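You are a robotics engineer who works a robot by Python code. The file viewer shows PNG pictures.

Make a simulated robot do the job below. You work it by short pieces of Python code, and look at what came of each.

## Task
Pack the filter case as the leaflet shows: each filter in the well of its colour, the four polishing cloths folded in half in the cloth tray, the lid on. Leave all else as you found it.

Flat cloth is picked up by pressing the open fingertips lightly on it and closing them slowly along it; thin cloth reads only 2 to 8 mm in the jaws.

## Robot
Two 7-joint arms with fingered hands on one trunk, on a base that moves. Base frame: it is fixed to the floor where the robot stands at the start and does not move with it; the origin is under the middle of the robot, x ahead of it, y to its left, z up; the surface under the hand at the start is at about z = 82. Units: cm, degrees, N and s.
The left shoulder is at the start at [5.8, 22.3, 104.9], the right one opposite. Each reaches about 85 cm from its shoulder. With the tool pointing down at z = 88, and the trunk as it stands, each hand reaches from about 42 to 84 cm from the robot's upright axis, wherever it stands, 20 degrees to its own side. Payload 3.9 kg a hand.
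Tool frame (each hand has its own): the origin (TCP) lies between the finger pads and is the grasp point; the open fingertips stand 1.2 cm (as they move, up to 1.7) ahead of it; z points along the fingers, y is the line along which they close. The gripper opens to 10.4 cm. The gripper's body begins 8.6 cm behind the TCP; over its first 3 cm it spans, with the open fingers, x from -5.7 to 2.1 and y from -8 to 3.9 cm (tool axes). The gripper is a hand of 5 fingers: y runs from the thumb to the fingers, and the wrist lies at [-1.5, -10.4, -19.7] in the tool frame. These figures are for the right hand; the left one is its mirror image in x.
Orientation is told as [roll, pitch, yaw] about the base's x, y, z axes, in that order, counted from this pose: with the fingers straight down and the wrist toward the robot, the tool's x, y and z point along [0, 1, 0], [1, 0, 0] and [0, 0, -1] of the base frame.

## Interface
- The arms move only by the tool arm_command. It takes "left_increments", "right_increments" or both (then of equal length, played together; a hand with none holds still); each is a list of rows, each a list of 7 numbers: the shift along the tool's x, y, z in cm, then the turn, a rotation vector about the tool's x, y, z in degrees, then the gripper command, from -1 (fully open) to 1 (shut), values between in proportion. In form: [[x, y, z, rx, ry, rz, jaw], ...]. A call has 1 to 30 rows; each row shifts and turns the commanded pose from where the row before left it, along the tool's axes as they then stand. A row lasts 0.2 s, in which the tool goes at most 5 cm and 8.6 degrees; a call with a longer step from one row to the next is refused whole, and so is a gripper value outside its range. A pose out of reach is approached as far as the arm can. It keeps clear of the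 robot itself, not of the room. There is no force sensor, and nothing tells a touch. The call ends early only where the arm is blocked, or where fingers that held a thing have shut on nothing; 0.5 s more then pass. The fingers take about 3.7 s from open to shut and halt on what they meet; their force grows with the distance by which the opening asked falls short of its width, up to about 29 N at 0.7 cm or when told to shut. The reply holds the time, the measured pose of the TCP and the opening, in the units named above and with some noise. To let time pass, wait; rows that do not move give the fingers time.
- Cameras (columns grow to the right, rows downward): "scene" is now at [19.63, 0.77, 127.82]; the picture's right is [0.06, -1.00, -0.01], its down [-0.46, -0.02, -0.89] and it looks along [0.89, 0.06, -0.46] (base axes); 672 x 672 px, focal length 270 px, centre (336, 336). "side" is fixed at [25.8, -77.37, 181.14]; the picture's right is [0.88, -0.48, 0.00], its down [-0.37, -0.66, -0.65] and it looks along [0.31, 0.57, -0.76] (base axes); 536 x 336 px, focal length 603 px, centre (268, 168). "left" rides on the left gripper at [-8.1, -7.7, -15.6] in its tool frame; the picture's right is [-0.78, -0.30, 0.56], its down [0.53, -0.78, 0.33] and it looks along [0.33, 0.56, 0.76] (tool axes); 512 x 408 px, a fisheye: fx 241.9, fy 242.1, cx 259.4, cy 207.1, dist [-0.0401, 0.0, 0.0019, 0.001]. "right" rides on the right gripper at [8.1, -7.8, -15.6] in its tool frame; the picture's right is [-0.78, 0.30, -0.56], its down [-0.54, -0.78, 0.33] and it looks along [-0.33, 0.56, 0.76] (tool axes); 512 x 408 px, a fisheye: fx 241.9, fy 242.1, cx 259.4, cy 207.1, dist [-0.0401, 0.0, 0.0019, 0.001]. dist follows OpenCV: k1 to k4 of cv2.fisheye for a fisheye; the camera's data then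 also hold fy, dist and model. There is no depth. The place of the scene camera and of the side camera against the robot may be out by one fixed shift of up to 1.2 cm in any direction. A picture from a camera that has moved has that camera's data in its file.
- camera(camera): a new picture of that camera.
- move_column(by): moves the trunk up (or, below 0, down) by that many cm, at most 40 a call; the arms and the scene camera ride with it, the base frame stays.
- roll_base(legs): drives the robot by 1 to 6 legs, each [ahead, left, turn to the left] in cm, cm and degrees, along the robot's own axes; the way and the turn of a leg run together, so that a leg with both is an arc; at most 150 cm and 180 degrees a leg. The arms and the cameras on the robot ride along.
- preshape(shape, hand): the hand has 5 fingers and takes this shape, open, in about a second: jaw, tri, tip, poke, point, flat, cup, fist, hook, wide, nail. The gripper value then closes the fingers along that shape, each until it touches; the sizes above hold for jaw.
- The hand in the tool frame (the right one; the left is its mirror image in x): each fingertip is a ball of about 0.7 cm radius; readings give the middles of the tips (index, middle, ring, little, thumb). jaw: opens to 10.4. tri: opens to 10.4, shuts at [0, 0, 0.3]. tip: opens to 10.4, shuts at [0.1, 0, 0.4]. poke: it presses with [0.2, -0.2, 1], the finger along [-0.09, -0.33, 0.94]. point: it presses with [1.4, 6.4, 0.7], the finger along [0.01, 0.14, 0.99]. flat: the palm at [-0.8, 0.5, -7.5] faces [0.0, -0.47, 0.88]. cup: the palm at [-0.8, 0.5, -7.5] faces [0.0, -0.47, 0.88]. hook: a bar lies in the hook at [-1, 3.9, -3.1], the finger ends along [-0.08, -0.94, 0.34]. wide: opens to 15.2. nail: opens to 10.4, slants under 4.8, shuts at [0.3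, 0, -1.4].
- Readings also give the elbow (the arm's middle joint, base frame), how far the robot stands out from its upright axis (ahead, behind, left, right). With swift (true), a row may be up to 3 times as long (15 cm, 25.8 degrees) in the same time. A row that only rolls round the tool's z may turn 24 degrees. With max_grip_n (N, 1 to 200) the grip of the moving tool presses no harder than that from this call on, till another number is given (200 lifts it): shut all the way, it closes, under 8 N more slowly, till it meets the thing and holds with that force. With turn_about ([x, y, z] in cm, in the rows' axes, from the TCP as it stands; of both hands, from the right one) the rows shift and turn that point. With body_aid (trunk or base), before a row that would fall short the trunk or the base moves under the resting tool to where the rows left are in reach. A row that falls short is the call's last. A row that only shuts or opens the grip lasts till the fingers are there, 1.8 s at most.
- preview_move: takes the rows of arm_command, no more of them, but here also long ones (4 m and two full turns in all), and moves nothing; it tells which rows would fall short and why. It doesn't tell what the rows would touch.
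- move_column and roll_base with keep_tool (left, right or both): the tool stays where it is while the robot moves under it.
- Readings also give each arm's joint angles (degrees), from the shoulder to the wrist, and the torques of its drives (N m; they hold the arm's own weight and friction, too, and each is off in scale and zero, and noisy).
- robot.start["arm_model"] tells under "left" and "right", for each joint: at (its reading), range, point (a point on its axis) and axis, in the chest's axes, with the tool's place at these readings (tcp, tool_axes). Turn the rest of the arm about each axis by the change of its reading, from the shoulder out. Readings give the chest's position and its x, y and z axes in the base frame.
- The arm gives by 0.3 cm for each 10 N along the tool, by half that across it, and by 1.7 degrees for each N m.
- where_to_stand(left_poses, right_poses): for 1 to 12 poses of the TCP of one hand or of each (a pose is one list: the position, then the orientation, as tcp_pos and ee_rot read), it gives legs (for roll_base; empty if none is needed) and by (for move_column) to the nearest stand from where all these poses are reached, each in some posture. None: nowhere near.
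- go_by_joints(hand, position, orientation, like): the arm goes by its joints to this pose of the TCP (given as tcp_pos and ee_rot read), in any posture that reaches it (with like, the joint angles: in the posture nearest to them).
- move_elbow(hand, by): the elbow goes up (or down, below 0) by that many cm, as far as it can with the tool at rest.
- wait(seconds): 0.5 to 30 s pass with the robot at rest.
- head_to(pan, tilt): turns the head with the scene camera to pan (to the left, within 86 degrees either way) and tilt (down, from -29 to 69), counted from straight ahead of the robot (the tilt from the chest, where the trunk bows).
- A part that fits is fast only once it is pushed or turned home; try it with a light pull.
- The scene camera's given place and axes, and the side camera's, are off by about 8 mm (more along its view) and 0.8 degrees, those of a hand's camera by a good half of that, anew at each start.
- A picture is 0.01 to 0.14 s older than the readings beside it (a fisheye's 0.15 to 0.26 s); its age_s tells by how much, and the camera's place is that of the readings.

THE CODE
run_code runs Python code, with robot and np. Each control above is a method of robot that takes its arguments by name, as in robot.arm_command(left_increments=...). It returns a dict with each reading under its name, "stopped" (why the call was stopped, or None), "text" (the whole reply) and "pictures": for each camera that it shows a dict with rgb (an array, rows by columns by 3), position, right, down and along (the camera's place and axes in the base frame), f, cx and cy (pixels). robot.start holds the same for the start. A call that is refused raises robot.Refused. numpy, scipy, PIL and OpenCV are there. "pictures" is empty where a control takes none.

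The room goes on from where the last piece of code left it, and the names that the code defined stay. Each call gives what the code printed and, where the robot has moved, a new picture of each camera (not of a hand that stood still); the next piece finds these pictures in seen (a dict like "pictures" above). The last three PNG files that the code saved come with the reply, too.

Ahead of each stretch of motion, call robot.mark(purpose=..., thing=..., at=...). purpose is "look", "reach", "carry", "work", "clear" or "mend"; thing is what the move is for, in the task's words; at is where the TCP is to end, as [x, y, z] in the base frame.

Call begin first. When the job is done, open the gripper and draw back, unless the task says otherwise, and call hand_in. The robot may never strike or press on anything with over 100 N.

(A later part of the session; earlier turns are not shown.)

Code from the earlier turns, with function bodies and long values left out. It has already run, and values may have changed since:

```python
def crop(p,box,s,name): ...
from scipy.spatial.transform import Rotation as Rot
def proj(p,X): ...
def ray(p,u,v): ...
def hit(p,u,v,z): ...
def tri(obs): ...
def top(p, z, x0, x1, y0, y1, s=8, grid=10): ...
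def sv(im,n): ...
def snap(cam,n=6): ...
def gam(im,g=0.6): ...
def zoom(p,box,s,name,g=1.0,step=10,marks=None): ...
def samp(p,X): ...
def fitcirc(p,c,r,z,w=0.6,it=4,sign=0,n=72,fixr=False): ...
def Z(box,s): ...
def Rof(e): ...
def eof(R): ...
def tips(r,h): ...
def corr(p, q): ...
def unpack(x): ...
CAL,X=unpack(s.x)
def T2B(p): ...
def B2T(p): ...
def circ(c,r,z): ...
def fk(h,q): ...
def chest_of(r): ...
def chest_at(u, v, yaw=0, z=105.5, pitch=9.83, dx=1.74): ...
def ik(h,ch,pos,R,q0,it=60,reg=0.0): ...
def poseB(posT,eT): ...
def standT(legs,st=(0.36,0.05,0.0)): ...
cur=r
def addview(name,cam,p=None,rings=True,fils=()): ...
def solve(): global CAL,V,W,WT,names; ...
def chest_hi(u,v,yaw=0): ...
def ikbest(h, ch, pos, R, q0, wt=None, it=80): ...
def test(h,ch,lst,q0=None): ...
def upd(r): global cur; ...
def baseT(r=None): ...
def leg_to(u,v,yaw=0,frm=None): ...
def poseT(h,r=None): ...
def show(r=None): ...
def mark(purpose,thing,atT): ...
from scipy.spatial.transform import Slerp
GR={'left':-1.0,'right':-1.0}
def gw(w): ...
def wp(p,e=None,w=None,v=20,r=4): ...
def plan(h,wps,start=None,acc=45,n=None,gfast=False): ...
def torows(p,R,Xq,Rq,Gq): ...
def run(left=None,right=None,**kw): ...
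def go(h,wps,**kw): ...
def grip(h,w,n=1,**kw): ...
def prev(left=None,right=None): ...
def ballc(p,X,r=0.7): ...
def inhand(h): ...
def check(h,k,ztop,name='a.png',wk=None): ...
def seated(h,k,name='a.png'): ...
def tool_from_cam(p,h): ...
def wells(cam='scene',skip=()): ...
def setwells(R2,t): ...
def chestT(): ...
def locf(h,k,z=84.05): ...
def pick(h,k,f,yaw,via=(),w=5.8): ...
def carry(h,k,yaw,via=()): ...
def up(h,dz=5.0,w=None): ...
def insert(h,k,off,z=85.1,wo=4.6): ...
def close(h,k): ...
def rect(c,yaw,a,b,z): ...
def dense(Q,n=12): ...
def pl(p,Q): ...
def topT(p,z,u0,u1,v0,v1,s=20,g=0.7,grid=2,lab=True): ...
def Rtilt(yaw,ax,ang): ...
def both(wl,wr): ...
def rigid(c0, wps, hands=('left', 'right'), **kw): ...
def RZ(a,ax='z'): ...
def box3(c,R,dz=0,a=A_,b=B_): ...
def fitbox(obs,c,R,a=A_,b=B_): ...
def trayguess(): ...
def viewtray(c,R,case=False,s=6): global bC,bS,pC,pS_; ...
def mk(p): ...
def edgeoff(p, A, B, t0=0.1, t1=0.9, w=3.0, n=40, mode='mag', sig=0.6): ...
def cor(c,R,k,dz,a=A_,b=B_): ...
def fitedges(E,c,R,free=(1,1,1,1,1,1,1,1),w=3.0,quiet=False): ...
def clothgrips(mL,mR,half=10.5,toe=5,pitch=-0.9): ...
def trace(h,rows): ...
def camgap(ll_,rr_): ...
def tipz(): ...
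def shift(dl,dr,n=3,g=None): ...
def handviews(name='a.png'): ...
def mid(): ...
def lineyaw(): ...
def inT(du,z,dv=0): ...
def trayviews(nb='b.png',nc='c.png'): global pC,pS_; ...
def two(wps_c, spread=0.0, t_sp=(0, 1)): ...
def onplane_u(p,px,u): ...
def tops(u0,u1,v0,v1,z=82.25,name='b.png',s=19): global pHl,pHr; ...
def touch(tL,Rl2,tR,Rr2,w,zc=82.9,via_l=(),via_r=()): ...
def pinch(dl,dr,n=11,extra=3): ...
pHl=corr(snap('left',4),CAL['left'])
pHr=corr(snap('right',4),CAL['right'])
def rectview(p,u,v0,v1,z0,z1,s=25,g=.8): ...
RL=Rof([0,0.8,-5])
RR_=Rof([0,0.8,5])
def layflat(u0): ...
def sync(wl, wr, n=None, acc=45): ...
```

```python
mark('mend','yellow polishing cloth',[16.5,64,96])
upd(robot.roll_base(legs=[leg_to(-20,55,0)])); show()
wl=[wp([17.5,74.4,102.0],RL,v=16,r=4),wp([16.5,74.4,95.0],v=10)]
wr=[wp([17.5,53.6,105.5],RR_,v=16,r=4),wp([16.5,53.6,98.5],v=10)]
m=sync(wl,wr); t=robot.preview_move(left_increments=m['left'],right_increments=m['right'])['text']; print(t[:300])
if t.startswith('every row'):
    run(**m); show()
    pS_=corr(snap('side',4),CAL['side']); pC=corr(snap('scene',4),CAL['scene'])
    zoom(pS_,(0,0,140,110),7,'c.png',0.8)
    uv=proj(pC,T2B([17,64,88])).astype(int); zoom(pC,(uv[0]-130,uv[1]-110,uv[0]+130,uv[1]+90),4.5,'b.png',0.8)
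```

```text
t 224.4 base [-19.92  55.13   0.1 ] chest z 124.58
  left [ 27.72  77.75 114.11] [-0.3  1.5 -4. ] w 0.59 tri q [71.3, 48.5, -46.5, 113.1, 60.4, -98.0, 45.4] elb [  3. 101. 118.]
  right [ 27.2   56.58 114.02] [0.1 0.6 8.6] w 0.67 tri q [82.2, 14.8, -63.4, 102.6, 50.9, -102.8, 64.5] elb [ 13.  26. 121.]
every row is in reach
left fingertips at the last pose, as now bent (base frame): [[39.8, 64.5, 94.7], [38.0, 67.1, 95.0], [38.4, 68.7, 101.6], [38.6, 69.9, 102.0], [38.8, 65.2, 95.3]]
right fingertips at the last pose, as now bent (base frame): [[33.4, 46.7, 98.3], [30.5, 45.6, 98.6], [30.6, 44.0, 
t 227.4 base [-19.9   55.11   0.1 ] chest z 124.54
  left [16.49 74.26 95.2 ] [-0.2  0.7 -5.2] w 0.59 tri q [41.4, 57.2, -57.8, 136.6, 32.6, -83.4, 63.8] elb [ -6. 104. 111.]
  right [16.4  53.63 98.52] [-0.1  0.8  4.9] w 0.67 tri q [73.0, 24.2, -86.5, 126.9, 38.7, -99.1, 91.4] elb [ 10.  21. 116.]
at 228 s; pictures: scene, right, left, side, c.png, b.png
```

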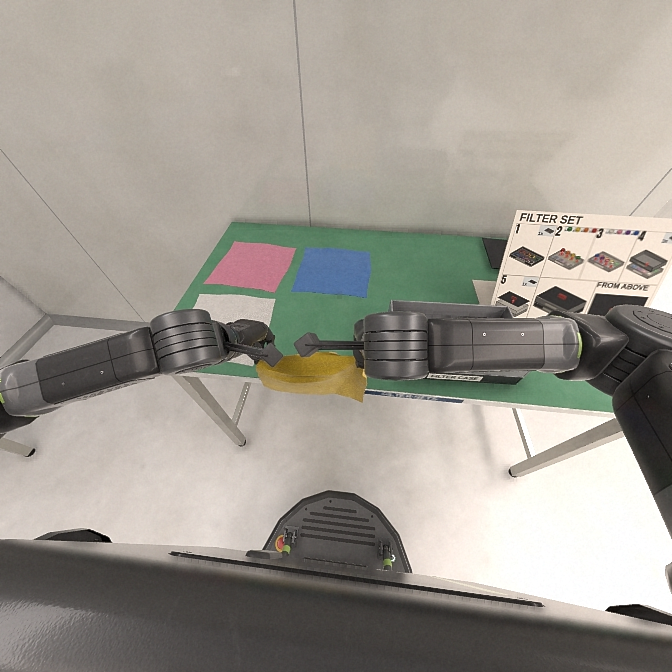

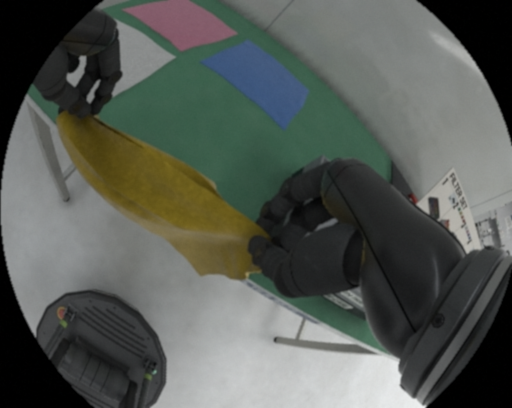

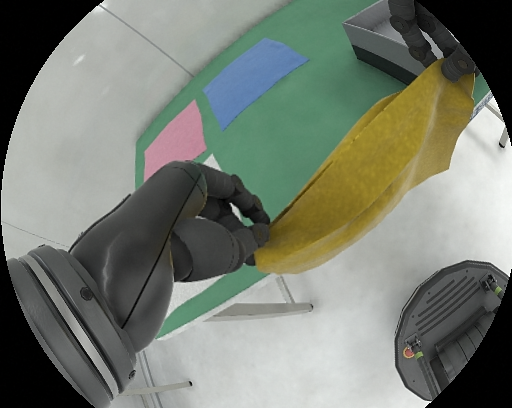

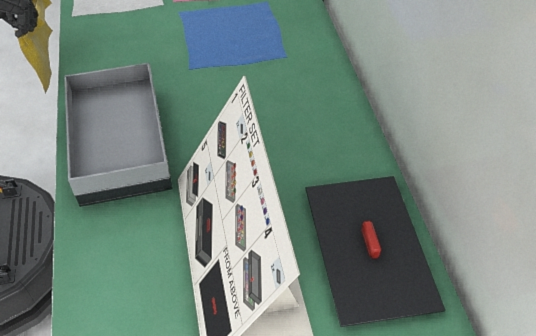

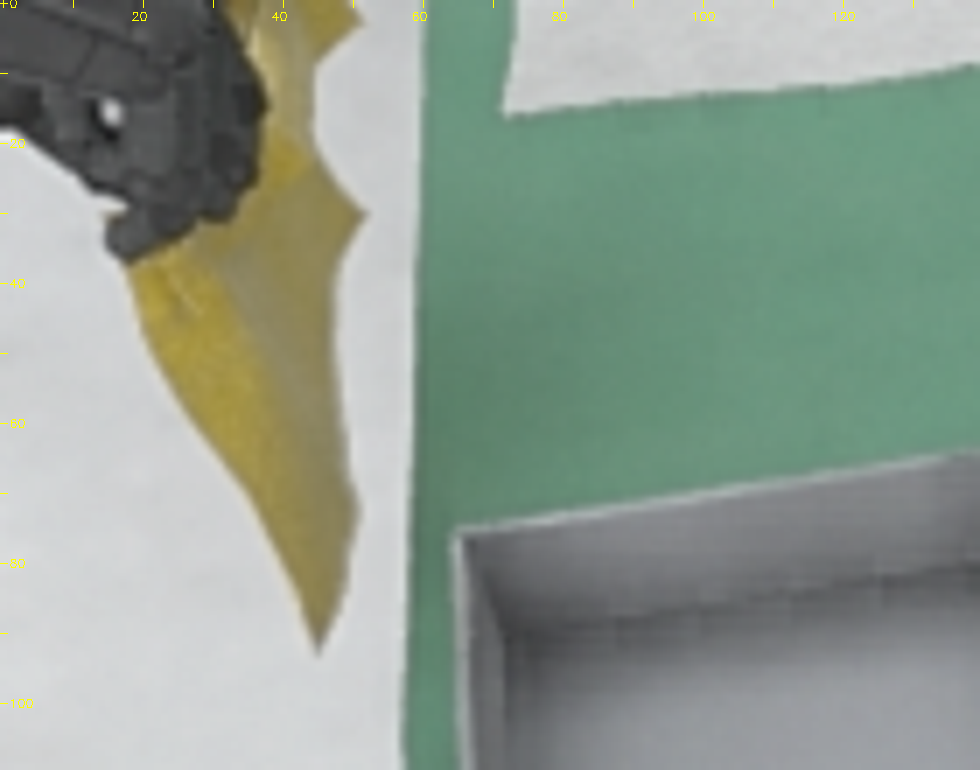

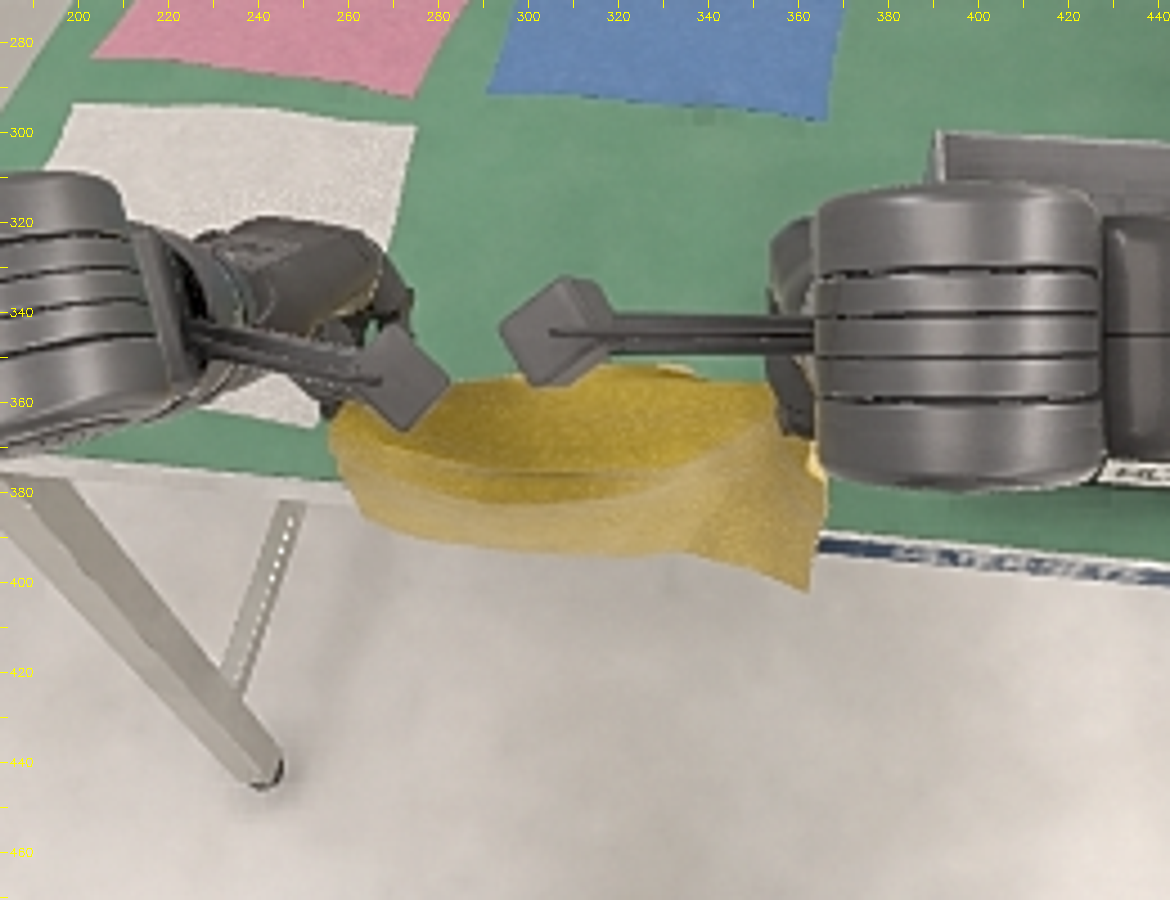

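```python
def onplane_v(p,px,v):
    d=B2T(ray(p,*px)); o=B2T(p['position']); return o+d*(v-o[1])/d[1]
for px in [(52,30),(51.5,2.5)]:
    print(px,[onplane_v(pS_,px,v).round(1).tolist() for v in (58,66,72,74,76,78)])
print([onplane_v(pS_,(45,93),v).round(1).tolist() for v in (51,52,53)],[onplane_v(pS_,(51,72),v).round(1).tolist() for v in (55,58,61)])
X,res=tri([(pC,362,402),(pS_,45,93)]); print(B2T(X).round(1),res)
```

```text
(52, 30) [[21.9, 58.0, 94.7], [20.2, 66.0, 89.1], [19.0, 72.0, 85.0], [18.5, 74.0, 83.6], [18.1, 76.0, 82.2], [17.7, 78.0, 80.8]]
(51.5, 2.5) [[23.7, 58.0, 101.9], [22.2, 66.0, 96.8], [21.0, 72.0, 93.0], [20.6, 74.0, 91.8], [20.2, 76.0, 90.5], [19.8, 78.0, 89.2]]
[[17.0, 51.0, 82.1], [16.8, 52.0, 81.3], [16.5, 53.0, 80.4]] [[19.1, 55.0, 85.0], [18.4, 58.0, 82.6], [17.7, 61.0, 80.2]]
[16.6 52.4 80.9] [array([-0.1, -0.2]), array([-0.1,  0.1])]
at 228 s; pictures: none, as the robot has not moved
```

```python
mark('mend','yellow polishing cloth',[41.5,64,83.7])
wl=[wp([17.0,74.4,91.5],RL,v=10,r=2),wp([24,74.4,89.6],v=14,r=4),wp([41.5,74.4,89.3],v=14,r=1.5),wp([40.2,74.4,83.8],v=7)]
wr=[wp([18.0,53.6,94.8],RR_,v=10,r=2),wp([26.5,53.6,91.0],v=14,r=4),wp([44.3,53.6,88.5],v=14,r=1.5),wp([43.2,53.6,83.8],v=7)]
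m=sync(wl,wr); t=robot.preview_move(left_increments=m['left'],right_increments=m['right'])['text']; print(len(m['left']),camgap(m['left'],m['right']).min(),t[:100])
if t.startswith('every row'):
    run(**m); show(); tipz()
    handviews('a.png'); tops(18,54,46,84,s=19)
    pC=corr(snap('scene',4),CAL['scene']); sv(topT(pC,82.25,18,56,44,86,s=20,g=.9,grid=2),'c.png')
```

```text
17 6.1 every row is in reach
left fingertips at the last pose, as now bent (base frame): [[62.5, 57.8, 83.3
t 232.1 base [-19.9   55.12   0.1 ] chest z 124.58
  left [40.17 74.6  83.73] [-0.2  0.7 -5.1] w 0.6 tri q [51.3, 30.5, -61.2, 72.4, 36.1, -54.9, 36.8] elb [  4.  93. 107.]
  right [43.27 53.76 83.71] [-0.   0.8  5. ] w 0.67 tri q [68.1, 5.3, -89.2, 49.0, 43.4, -49.8, 55.5] elb [ 11.  32. 112.]
   left tips [[42.64, 73.56, 83.43], [40.29, 75.49, 83.8], [41.48, 73.87, 83.98]] tq [15.45, 4.77, 4.56, 0.63, -0.52, 0.18, 0.01]
   right tips [[44.89, 54.72, 83.47], [42.49, 52.71, 83.78], [43.47, 54.43, 83.92]] tq [18.4, 0.85, 4.1, 0.22, -0.65, -0.1, -0.18]
at 232 s; pictures: scene, right, left, side, a.png, b.png, c.png
```

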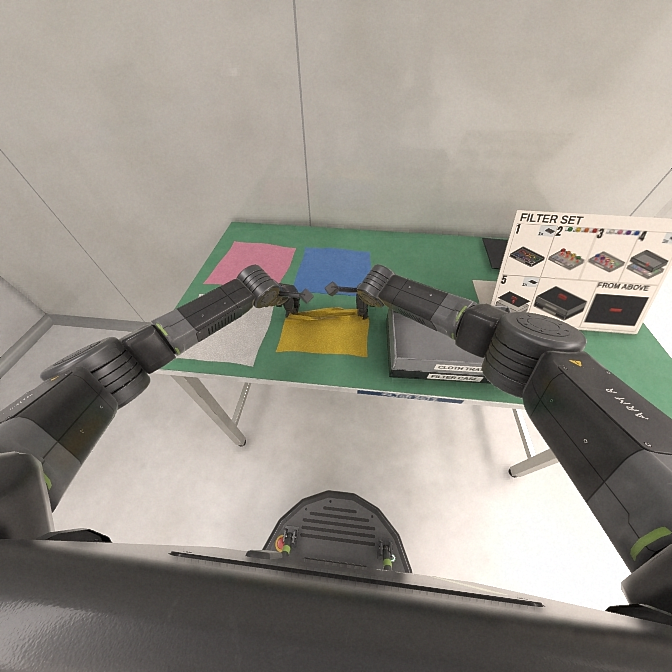

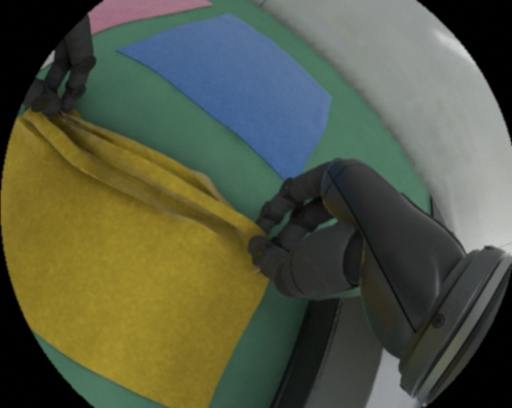

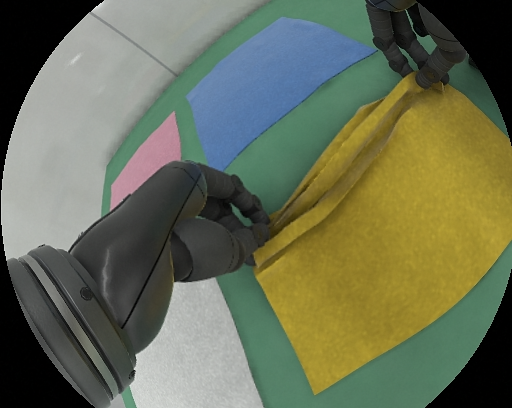

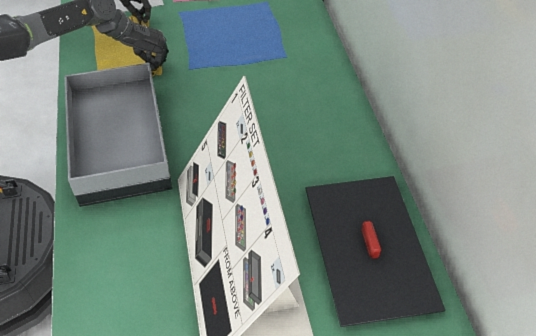

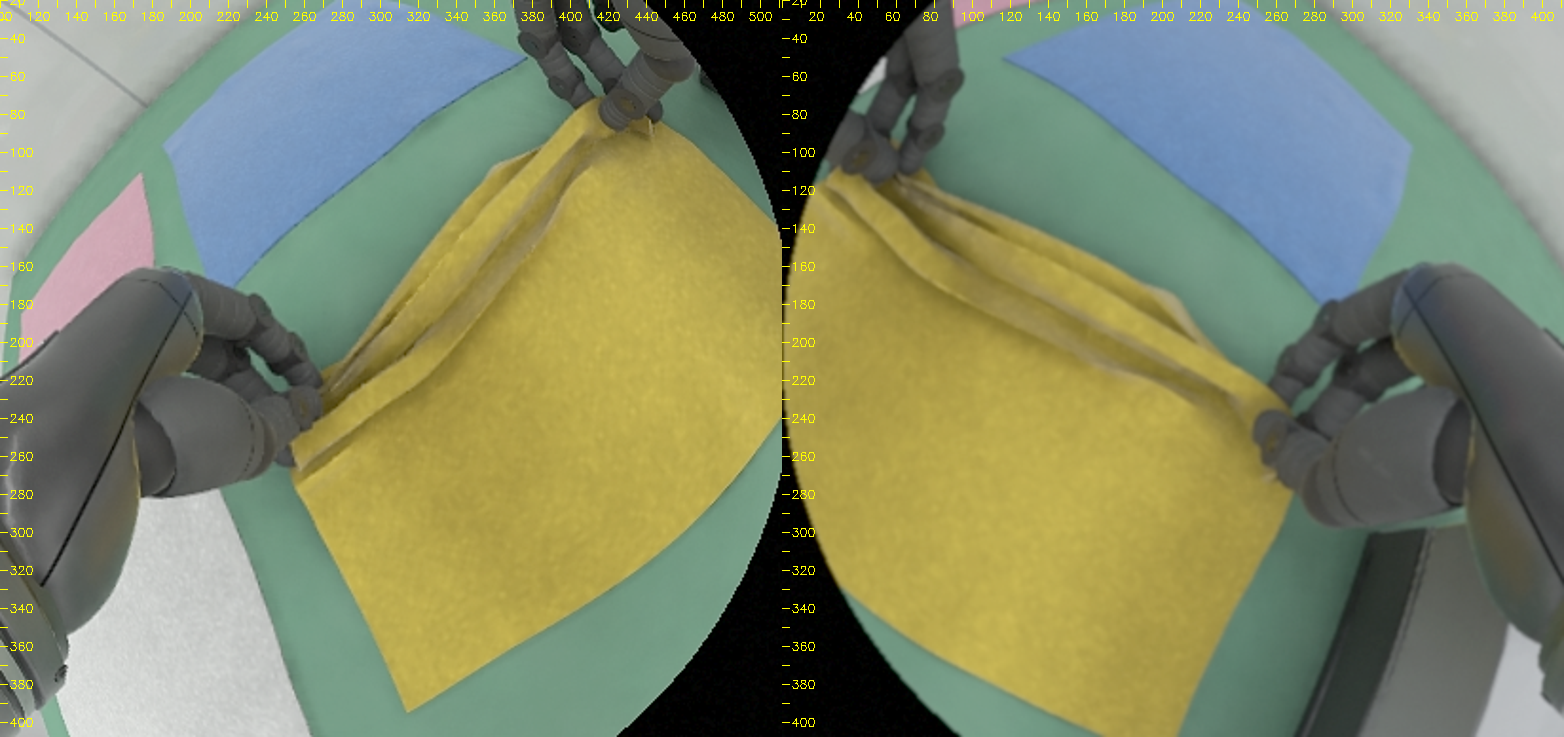

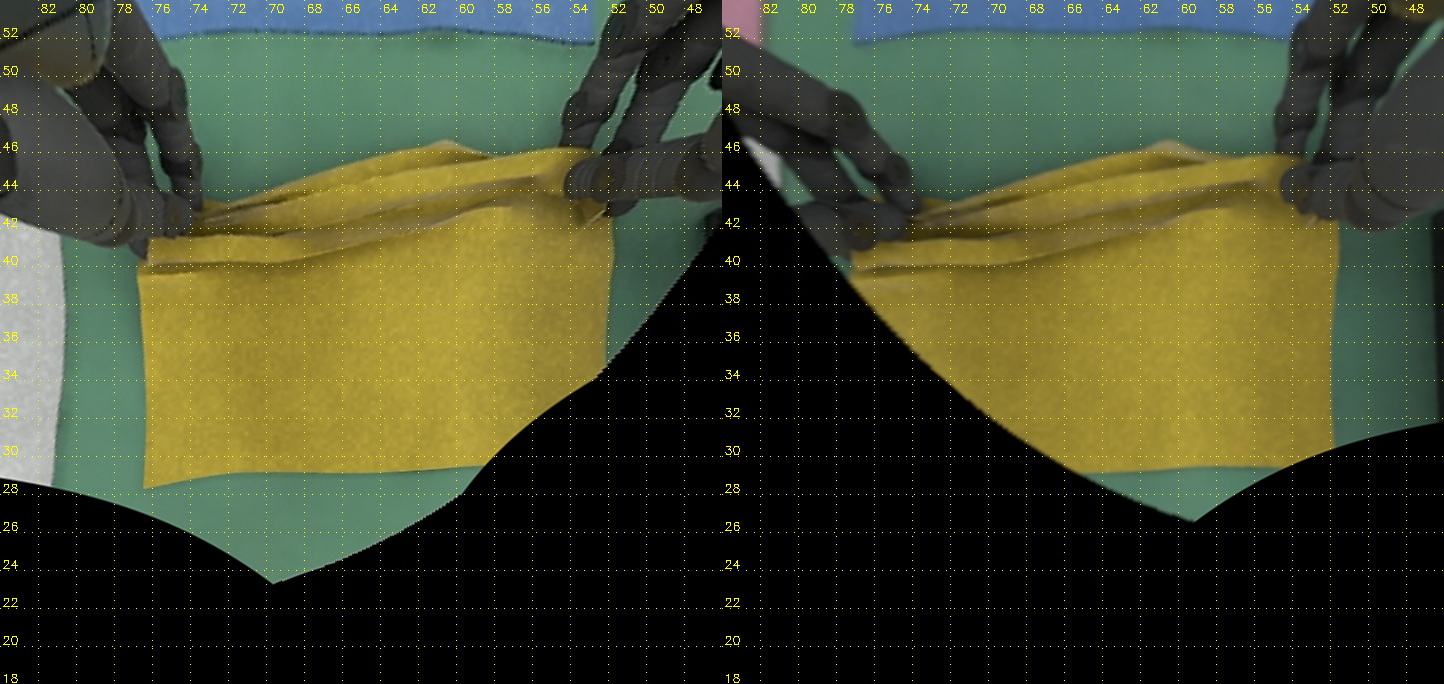

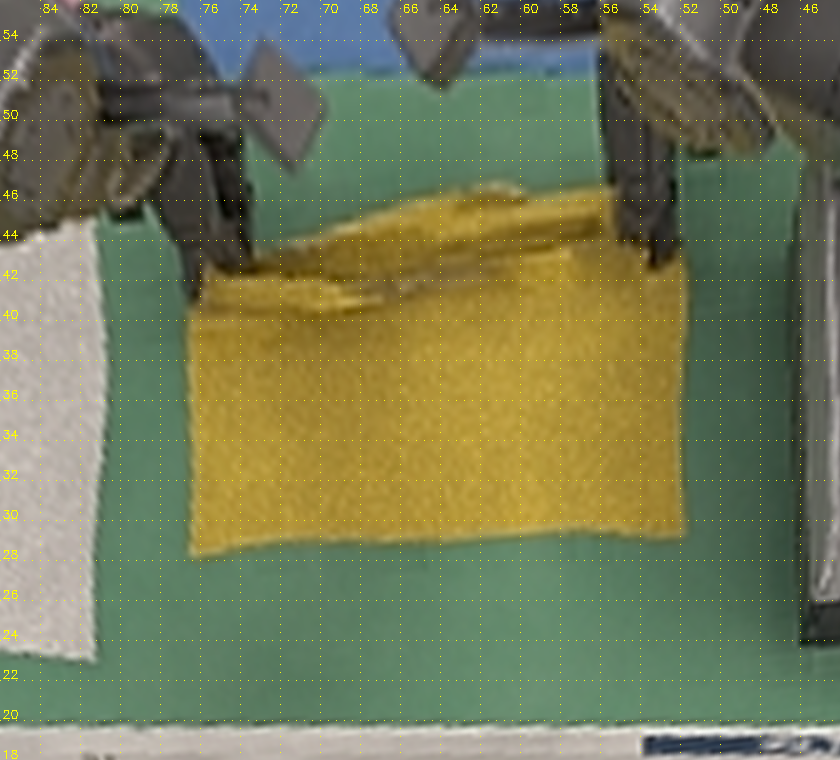

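```python
mark('clear','yellow polishing cloth',[44,64,89])
def openrows(h,w0,w1,n,du,dz=0,dv=0):
    p,R=poseT(h); return [[*map(float,R.T@np.array([du,dv,dz])/n),0,0,0,gw(w0+(w1-w0)*(k+1)/n)] for k in range(n)]
m={}
for h,du in (('left',2.6),('right',1.8)):
    p,R=poseT(h); g=gw(7.0)
    m[h]=[[*map(float,R.T@np.array([0,0,-0.25])),0,0,0,g]]+[[*map(float,R.T@np.array([du/11,0,0])),0,0,0,g]]*11+[[*map(float,R.T@np.array([0,0,dz])),0,0,0,g] for dz in (1,2,2,1)]
run(**m); show(); tipz()
handviews('a.png'); tops(22,58,46,84,s=19)
pC=corr(snap('scene',4),CAL['scene']); sv(topT(pC,82.25,18,56,44,86,s=20,g=.9,grid=2),'c.png')
```

```text
t 236.4 base [-19.9   55.11   0.1 ] chest z 124.62
  left [42.79 74.66 89.25] [-0.1  0.9 -5. ] w 6.88 tri q [57.9, 29.5, -60.6, 70.4, 41.1, -59.6, 33.3] elb [  6.  92. 110.]
  right [45.01 53.69 89.53] [0.  0.8 4.9] w 7.08 tri q [72.7, 5.8, -85.5, 50.3, 46.9, -55.0, 51.1] elb [ 12.  32. 115.]
   left tips [[46.9, 73.48, 88.81], [47.05, 75.2, 88.85], [38.44, 75.08, 89.06]] tq [17.22, 2.75, 5.54, 2.47, -0.21, 0.83, 0.09]
   right tips [[49.09, 54.97, 89.11], [49.23, 53.14, 89.06], [40.75, 53.28, 89.24]] tq [19.22, -1.29, 4.48, 1.47, -0.37, 0.45, -0.09]
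at 236 s; pictures: scene, right, left, side, a.png, b.png, c.png
```

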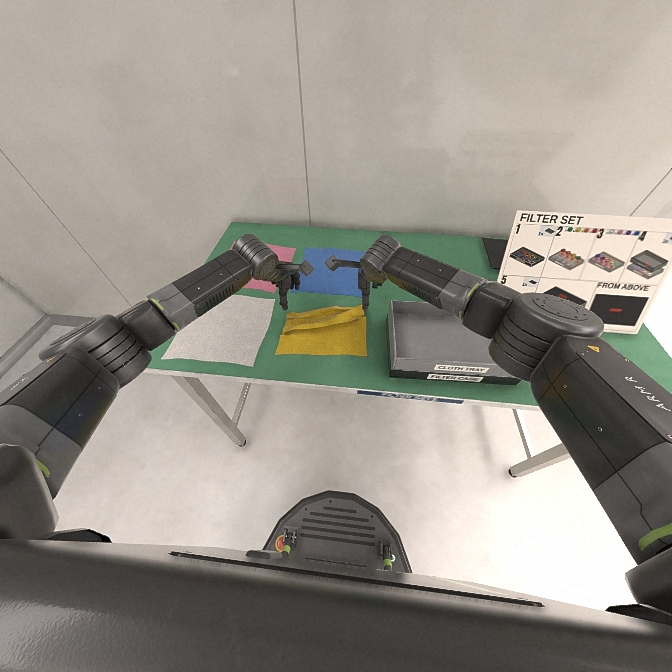

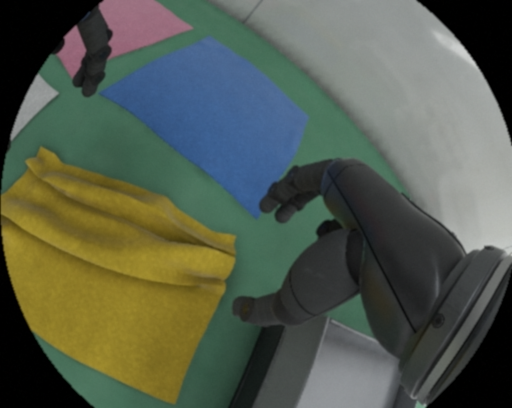

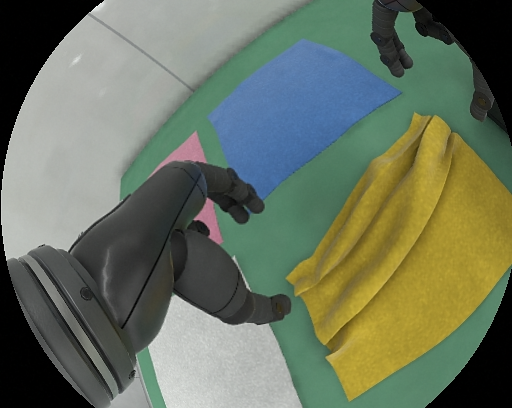

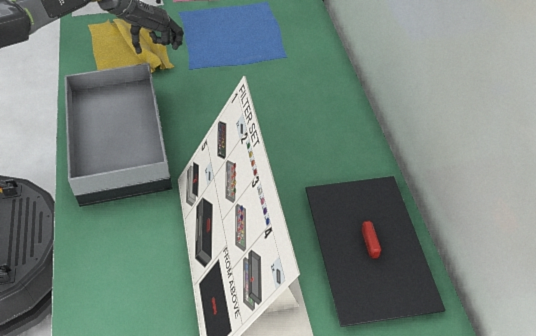

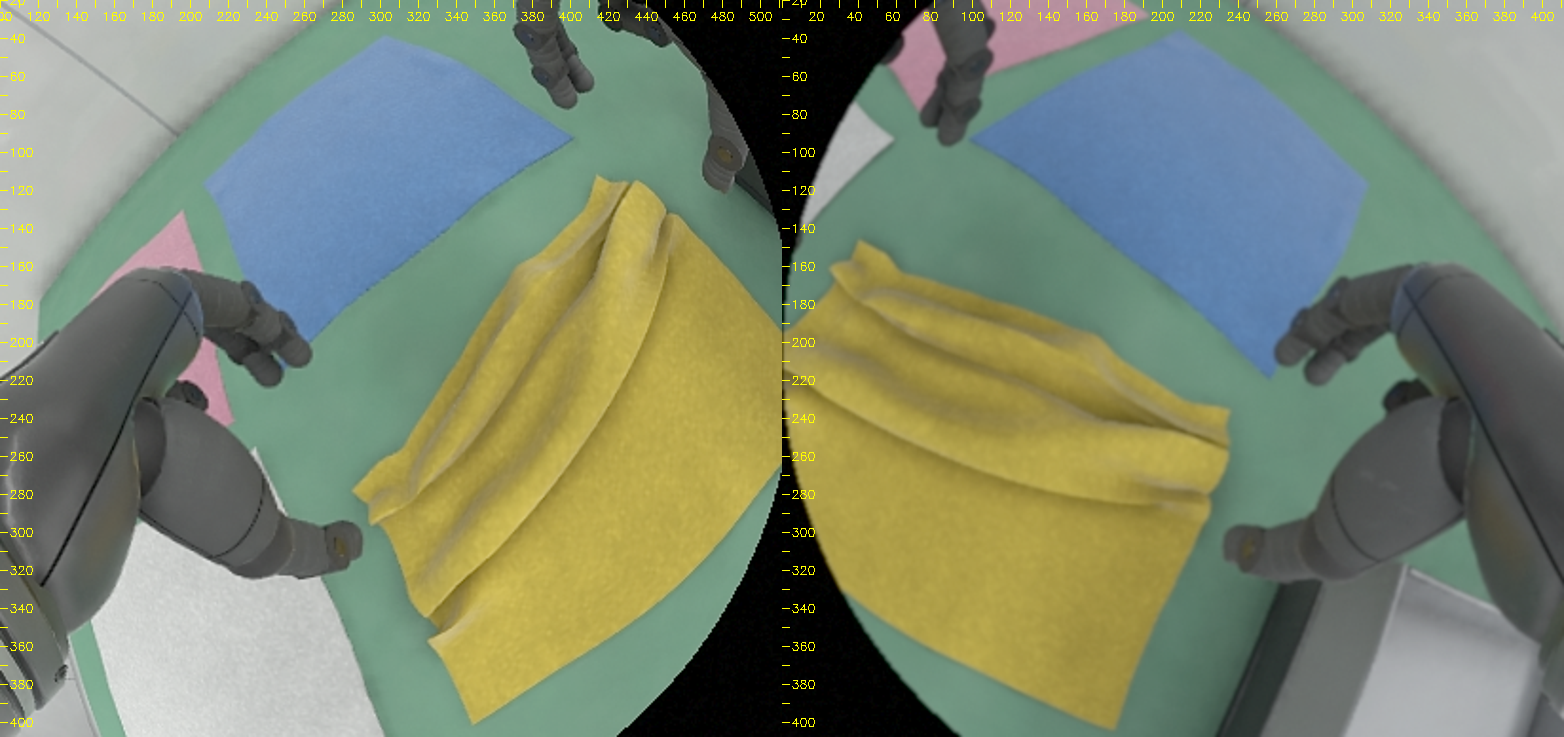

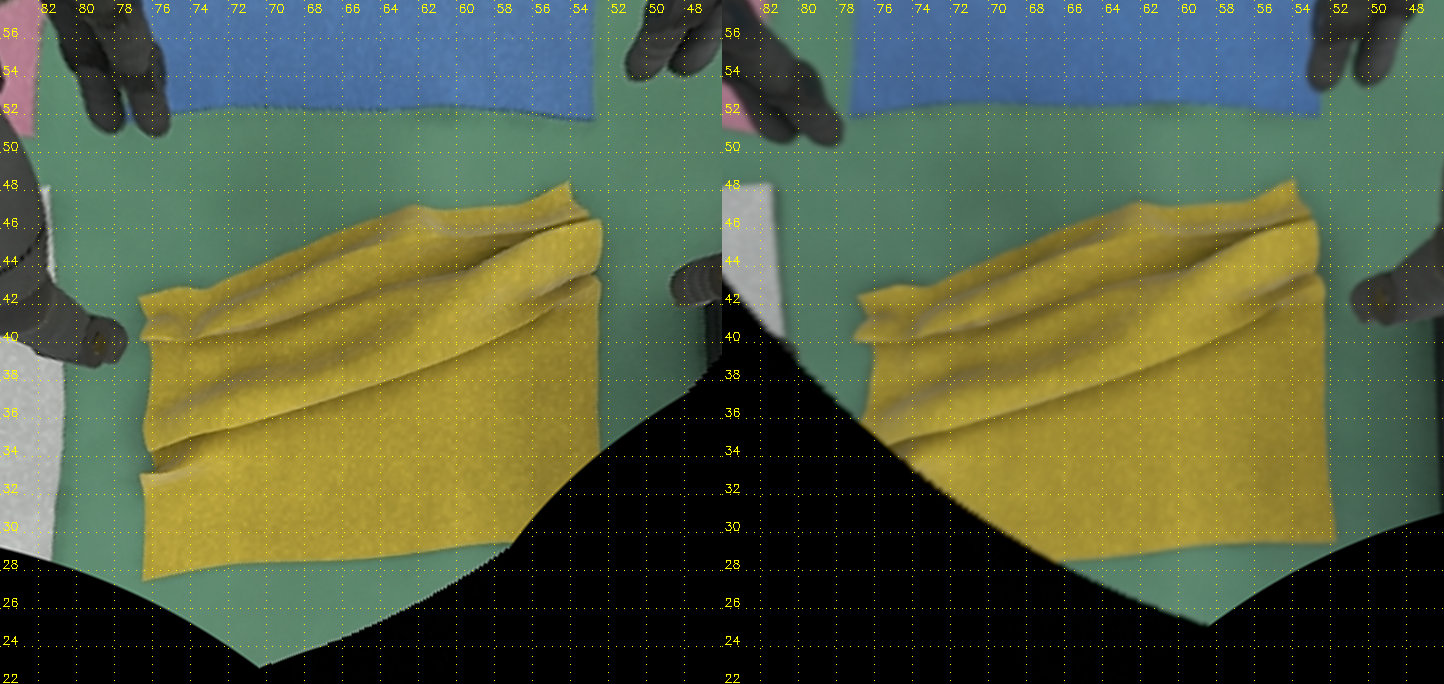

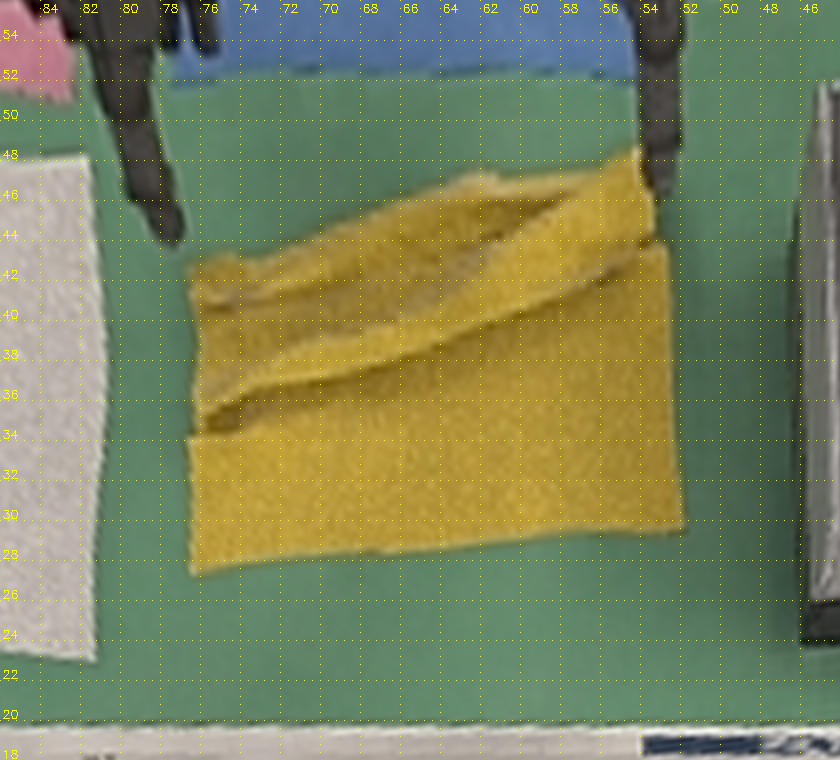

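```python
zoom(pHl,(270,240,370,370),8,'a.png',0.7); zoom(pHr,(150,190,260,320),8,'b.png',0.7)
print(cur['left_fingertips'],cur['right_fingertips'])
def fingerpose(h,q,R):
    t=np.array(cur[h+'_fingertips'])[:2].mean(0); return np.array(q,float)-R@t
RLs=Rof([0,0,-12])@Rof([0,0,0]).T@Rof([0,10,0]); RRs=Rof([0,0,12])@Rof([0,0,0]).T@Rof([0,10,0]); print(eof(RLs),eof(RRs))
wl=[wp(fingerpose('left',[41.9,75.0,85.5],RLs),RLs,v=14,r=1.5),wp(fingerpose('left',[41.9,75.0,82.72],RLs),v=5,r=0)]
wr=[wp(fingerpose('right',[47.5,55.0,85.5],RRs),RRs,v=14,r=1.5),wp(fingerpose('right',[47.5,55.0,82.72],RRs),v=5,r=0)]
wl2=[wp(fingerpose('left',[50.8,75.2,82.72],RLs),v=7,r=0),wp(fingerpose('left',[50.8,75.2,85.5],RLs),v=10)]
wr2=[wp(fingerpose('right',[50.7,54.4,82.72],RRs),v=7,r=0),wp(fingerpose('right',[50.7,54.4,85.5],RRs),v=10)]
m=sync(wl+wl2,wr+wr2); print(len(m['left']),camgap(m['left'],m['right']).min()); print(robot.preview_move(left_increments=m['left'],right_increments=m['right'])['text'][:400])
```

```text
[[-0.82, 4.21, 0.38], [0.91, 4.21, 0.33], [2.38, -0.76, -5.49], [3.72, -0.85, -6.28], [0.04, -4.36, 0.26]] [[0.93, 4.18, 0.36], [-0.91, 4.17, 0.41], [-2.5, -0.72, -5.6], [-3.64, -0.84, -6.13], [-0.04, -4.27, 0.35]]
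[  0.  10. -12.] [ 0. 10. 12.]
15 6.5
right hand would fall short: row 10, 11, 12, 13 (row 10: the arm is stretched; short by 0.5 cm and 0.0 degrees; the last pose is in reach with the trunk moved by -15.0 cm; with body_aid the robot looks for a place from which the rows are in reach)
left fingertips at the last pose, as now bent (base frame): [[70.3, 56.1, 85.5], [71.2, 57.6, 85.6], [68.6, 60.8, 92.2], [69.2, 61.9, 92.9], [63.4, 60.9
at 236 s; pictures: scene, side, a.png, b.png
```

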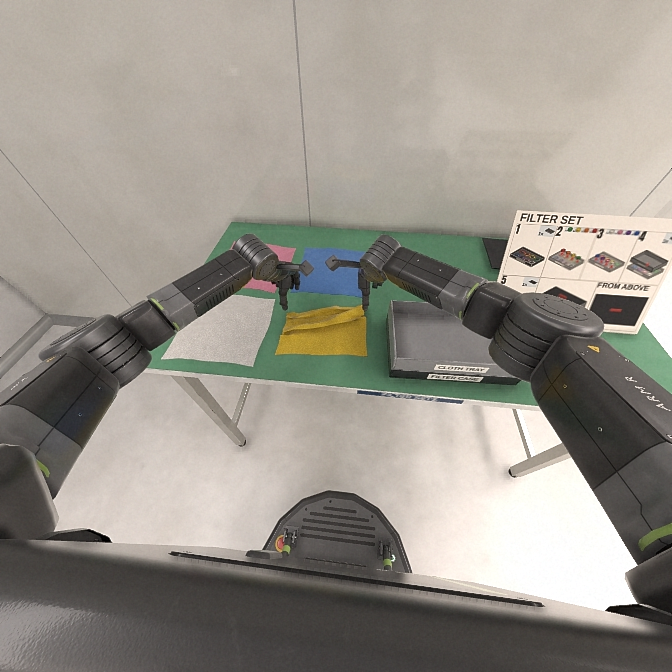

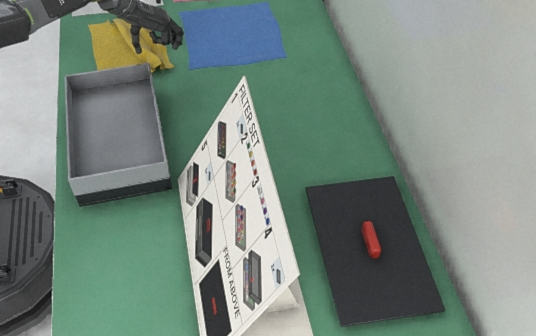

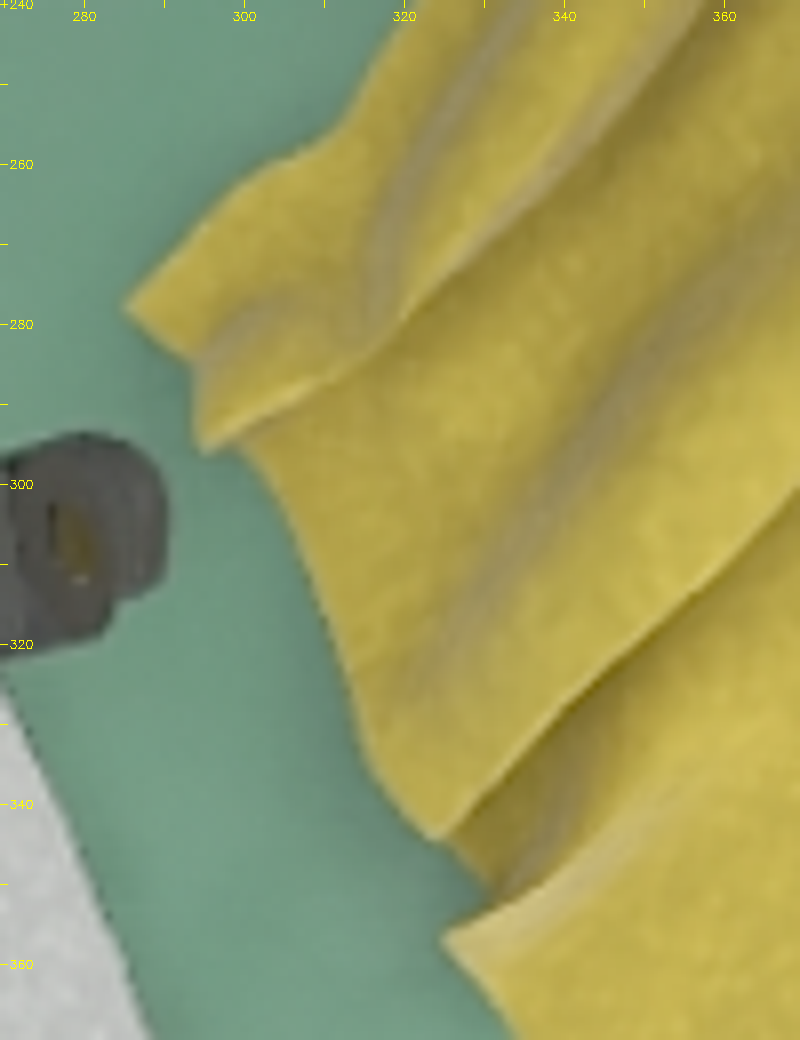

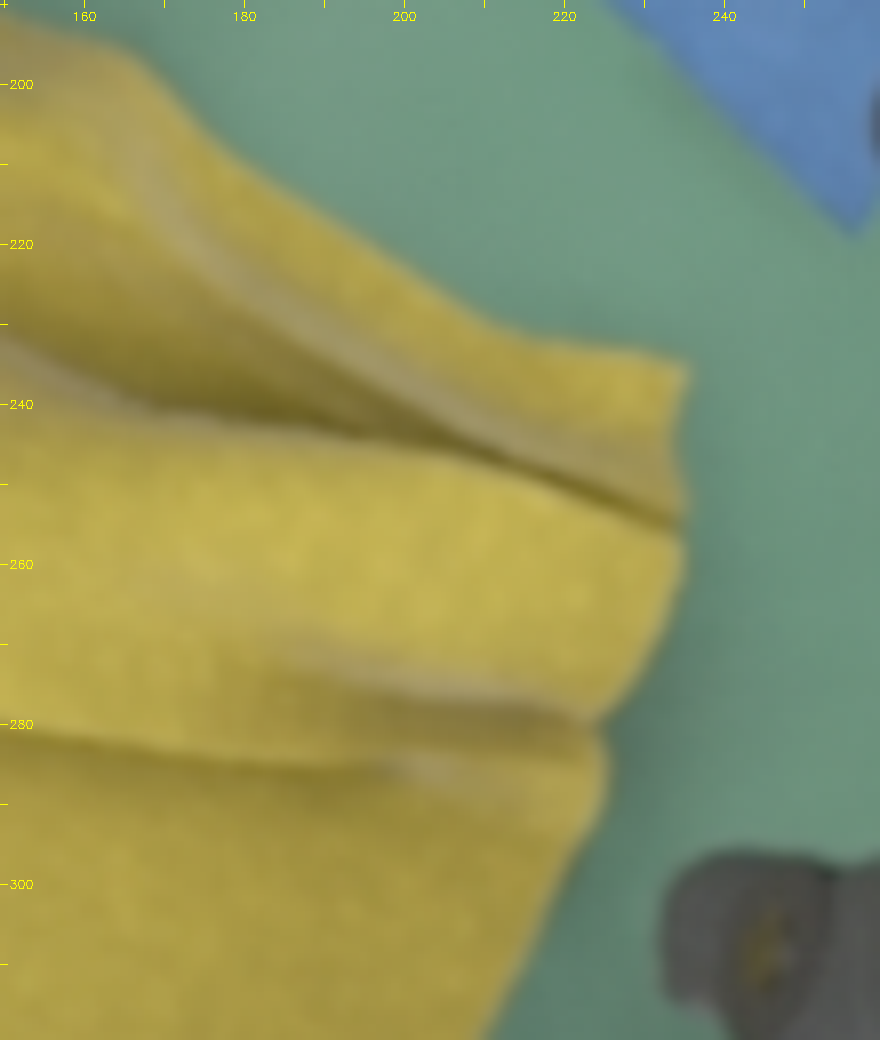

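```python
for o in ([(pHl,285,277.5),(pHr,40,146.5)],[(pHl,414,112.5),(pHr,235.5,235)],[(pHl,294.5,295.5),(pHr,25,161)]):
    X,res=tri(o); print(B2T(X).round(2),res)
mark('mend','yellow polishing cloth',[46.5,64.5,84])
upd(robot.roll_base(legs=[leg_to(-13,51,0)],keep_tool='both')); show()
wl=[wp(fingerpose('left',[41.7,75.0,85.5],RLs),RLs,v=14,r=1.5),wp(fingerpose('left',[41.7,75.0,82.72],RLs),v=5,r=0)]
wr=[wp(fingerpose('right',[47.3,55.2,85.5],RRs),RRs,v=14,r=1.5),wp(fingerpose('right',[47.3,55.2,82.72],RRs),v=5,r=0)]
m=sync(wl,wr); t=robot.preview_move(left_increments=m['left'],right_increments=m['right'])['text']; print(len(m['left']),camgap(m['left'],m['right']).min(),t[:100])
if t.startswith('every row'):
    run(**m); show(); tipz(); handviews('a.png')
```

```text
[42.26 76.54 82.63] [array([-0., -0.]), array([-0. ,  0.1])]
[49.03 53.59 81.26] [array([-0.4, -0.3]), array([-0.2,  0.5])]
[39.95 76.2  83.33] [array([-0.2, -0.1]), array([-0.1,  0.2])]
t 238.8 base [-13.39  51.08   0.1 ] chest z 124.55
  left [42.62 74.86 89.35] [-0.1  0.8 -5.1] w 6.88 tri q [50.5, 43.2, -58.4, 90.2, 40.5, -62.1, 38.7] elb [  8.  95. 109.]
  right [44.78 53.89 89.55] [-0.1  0.7  5.3] w 7.08 tri q [71.5, 8.6, -88.5, 69.5, 39.7, -64.4, 66.5] elb [ 19.  26. 114.]
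7 6.4 every row is in reach
left fingertips at the last pose, as now bent (base frame): [[61.7, 58.5, 82.7
t 240.5 base [-13.39  51.08   0.1 ] chest z 124.56
  left [37.75 75.73 83.94] [ -0.1   9.7 -12. ] w 6.84 tri q [46.7, 45.2, -60.6, 89.3, 47.9, -61.2, 29.2] elb [  6.  95. 108.]
  right [43.44 54.32 83.97] [ 0.1  9.5 12.2] w 7.03 tri q [67.6, 4.4, -87.7, 57.4, 49.3, -59.0, 50.3] elb [ 18.  28. 112.]
   left tips [[41.57, 74.08, 82.86], [41.94, 75.77, 82.9], [33.51, 76.67, 84.42]] tq [12.62, 4.62, 4.79, 1.35, 0.03, 0.56, 0.11]
   right tips [[47.17, 56.04, 82.84], [47.67, 54.33, 82.91], [39.27, 53.38, 84.33]] tq [14.93, -3.12, 4.03, 1.3, -0.09, 0.33, -0.13]
at 241 s; pictures: scene, right, left, side, a.png
```

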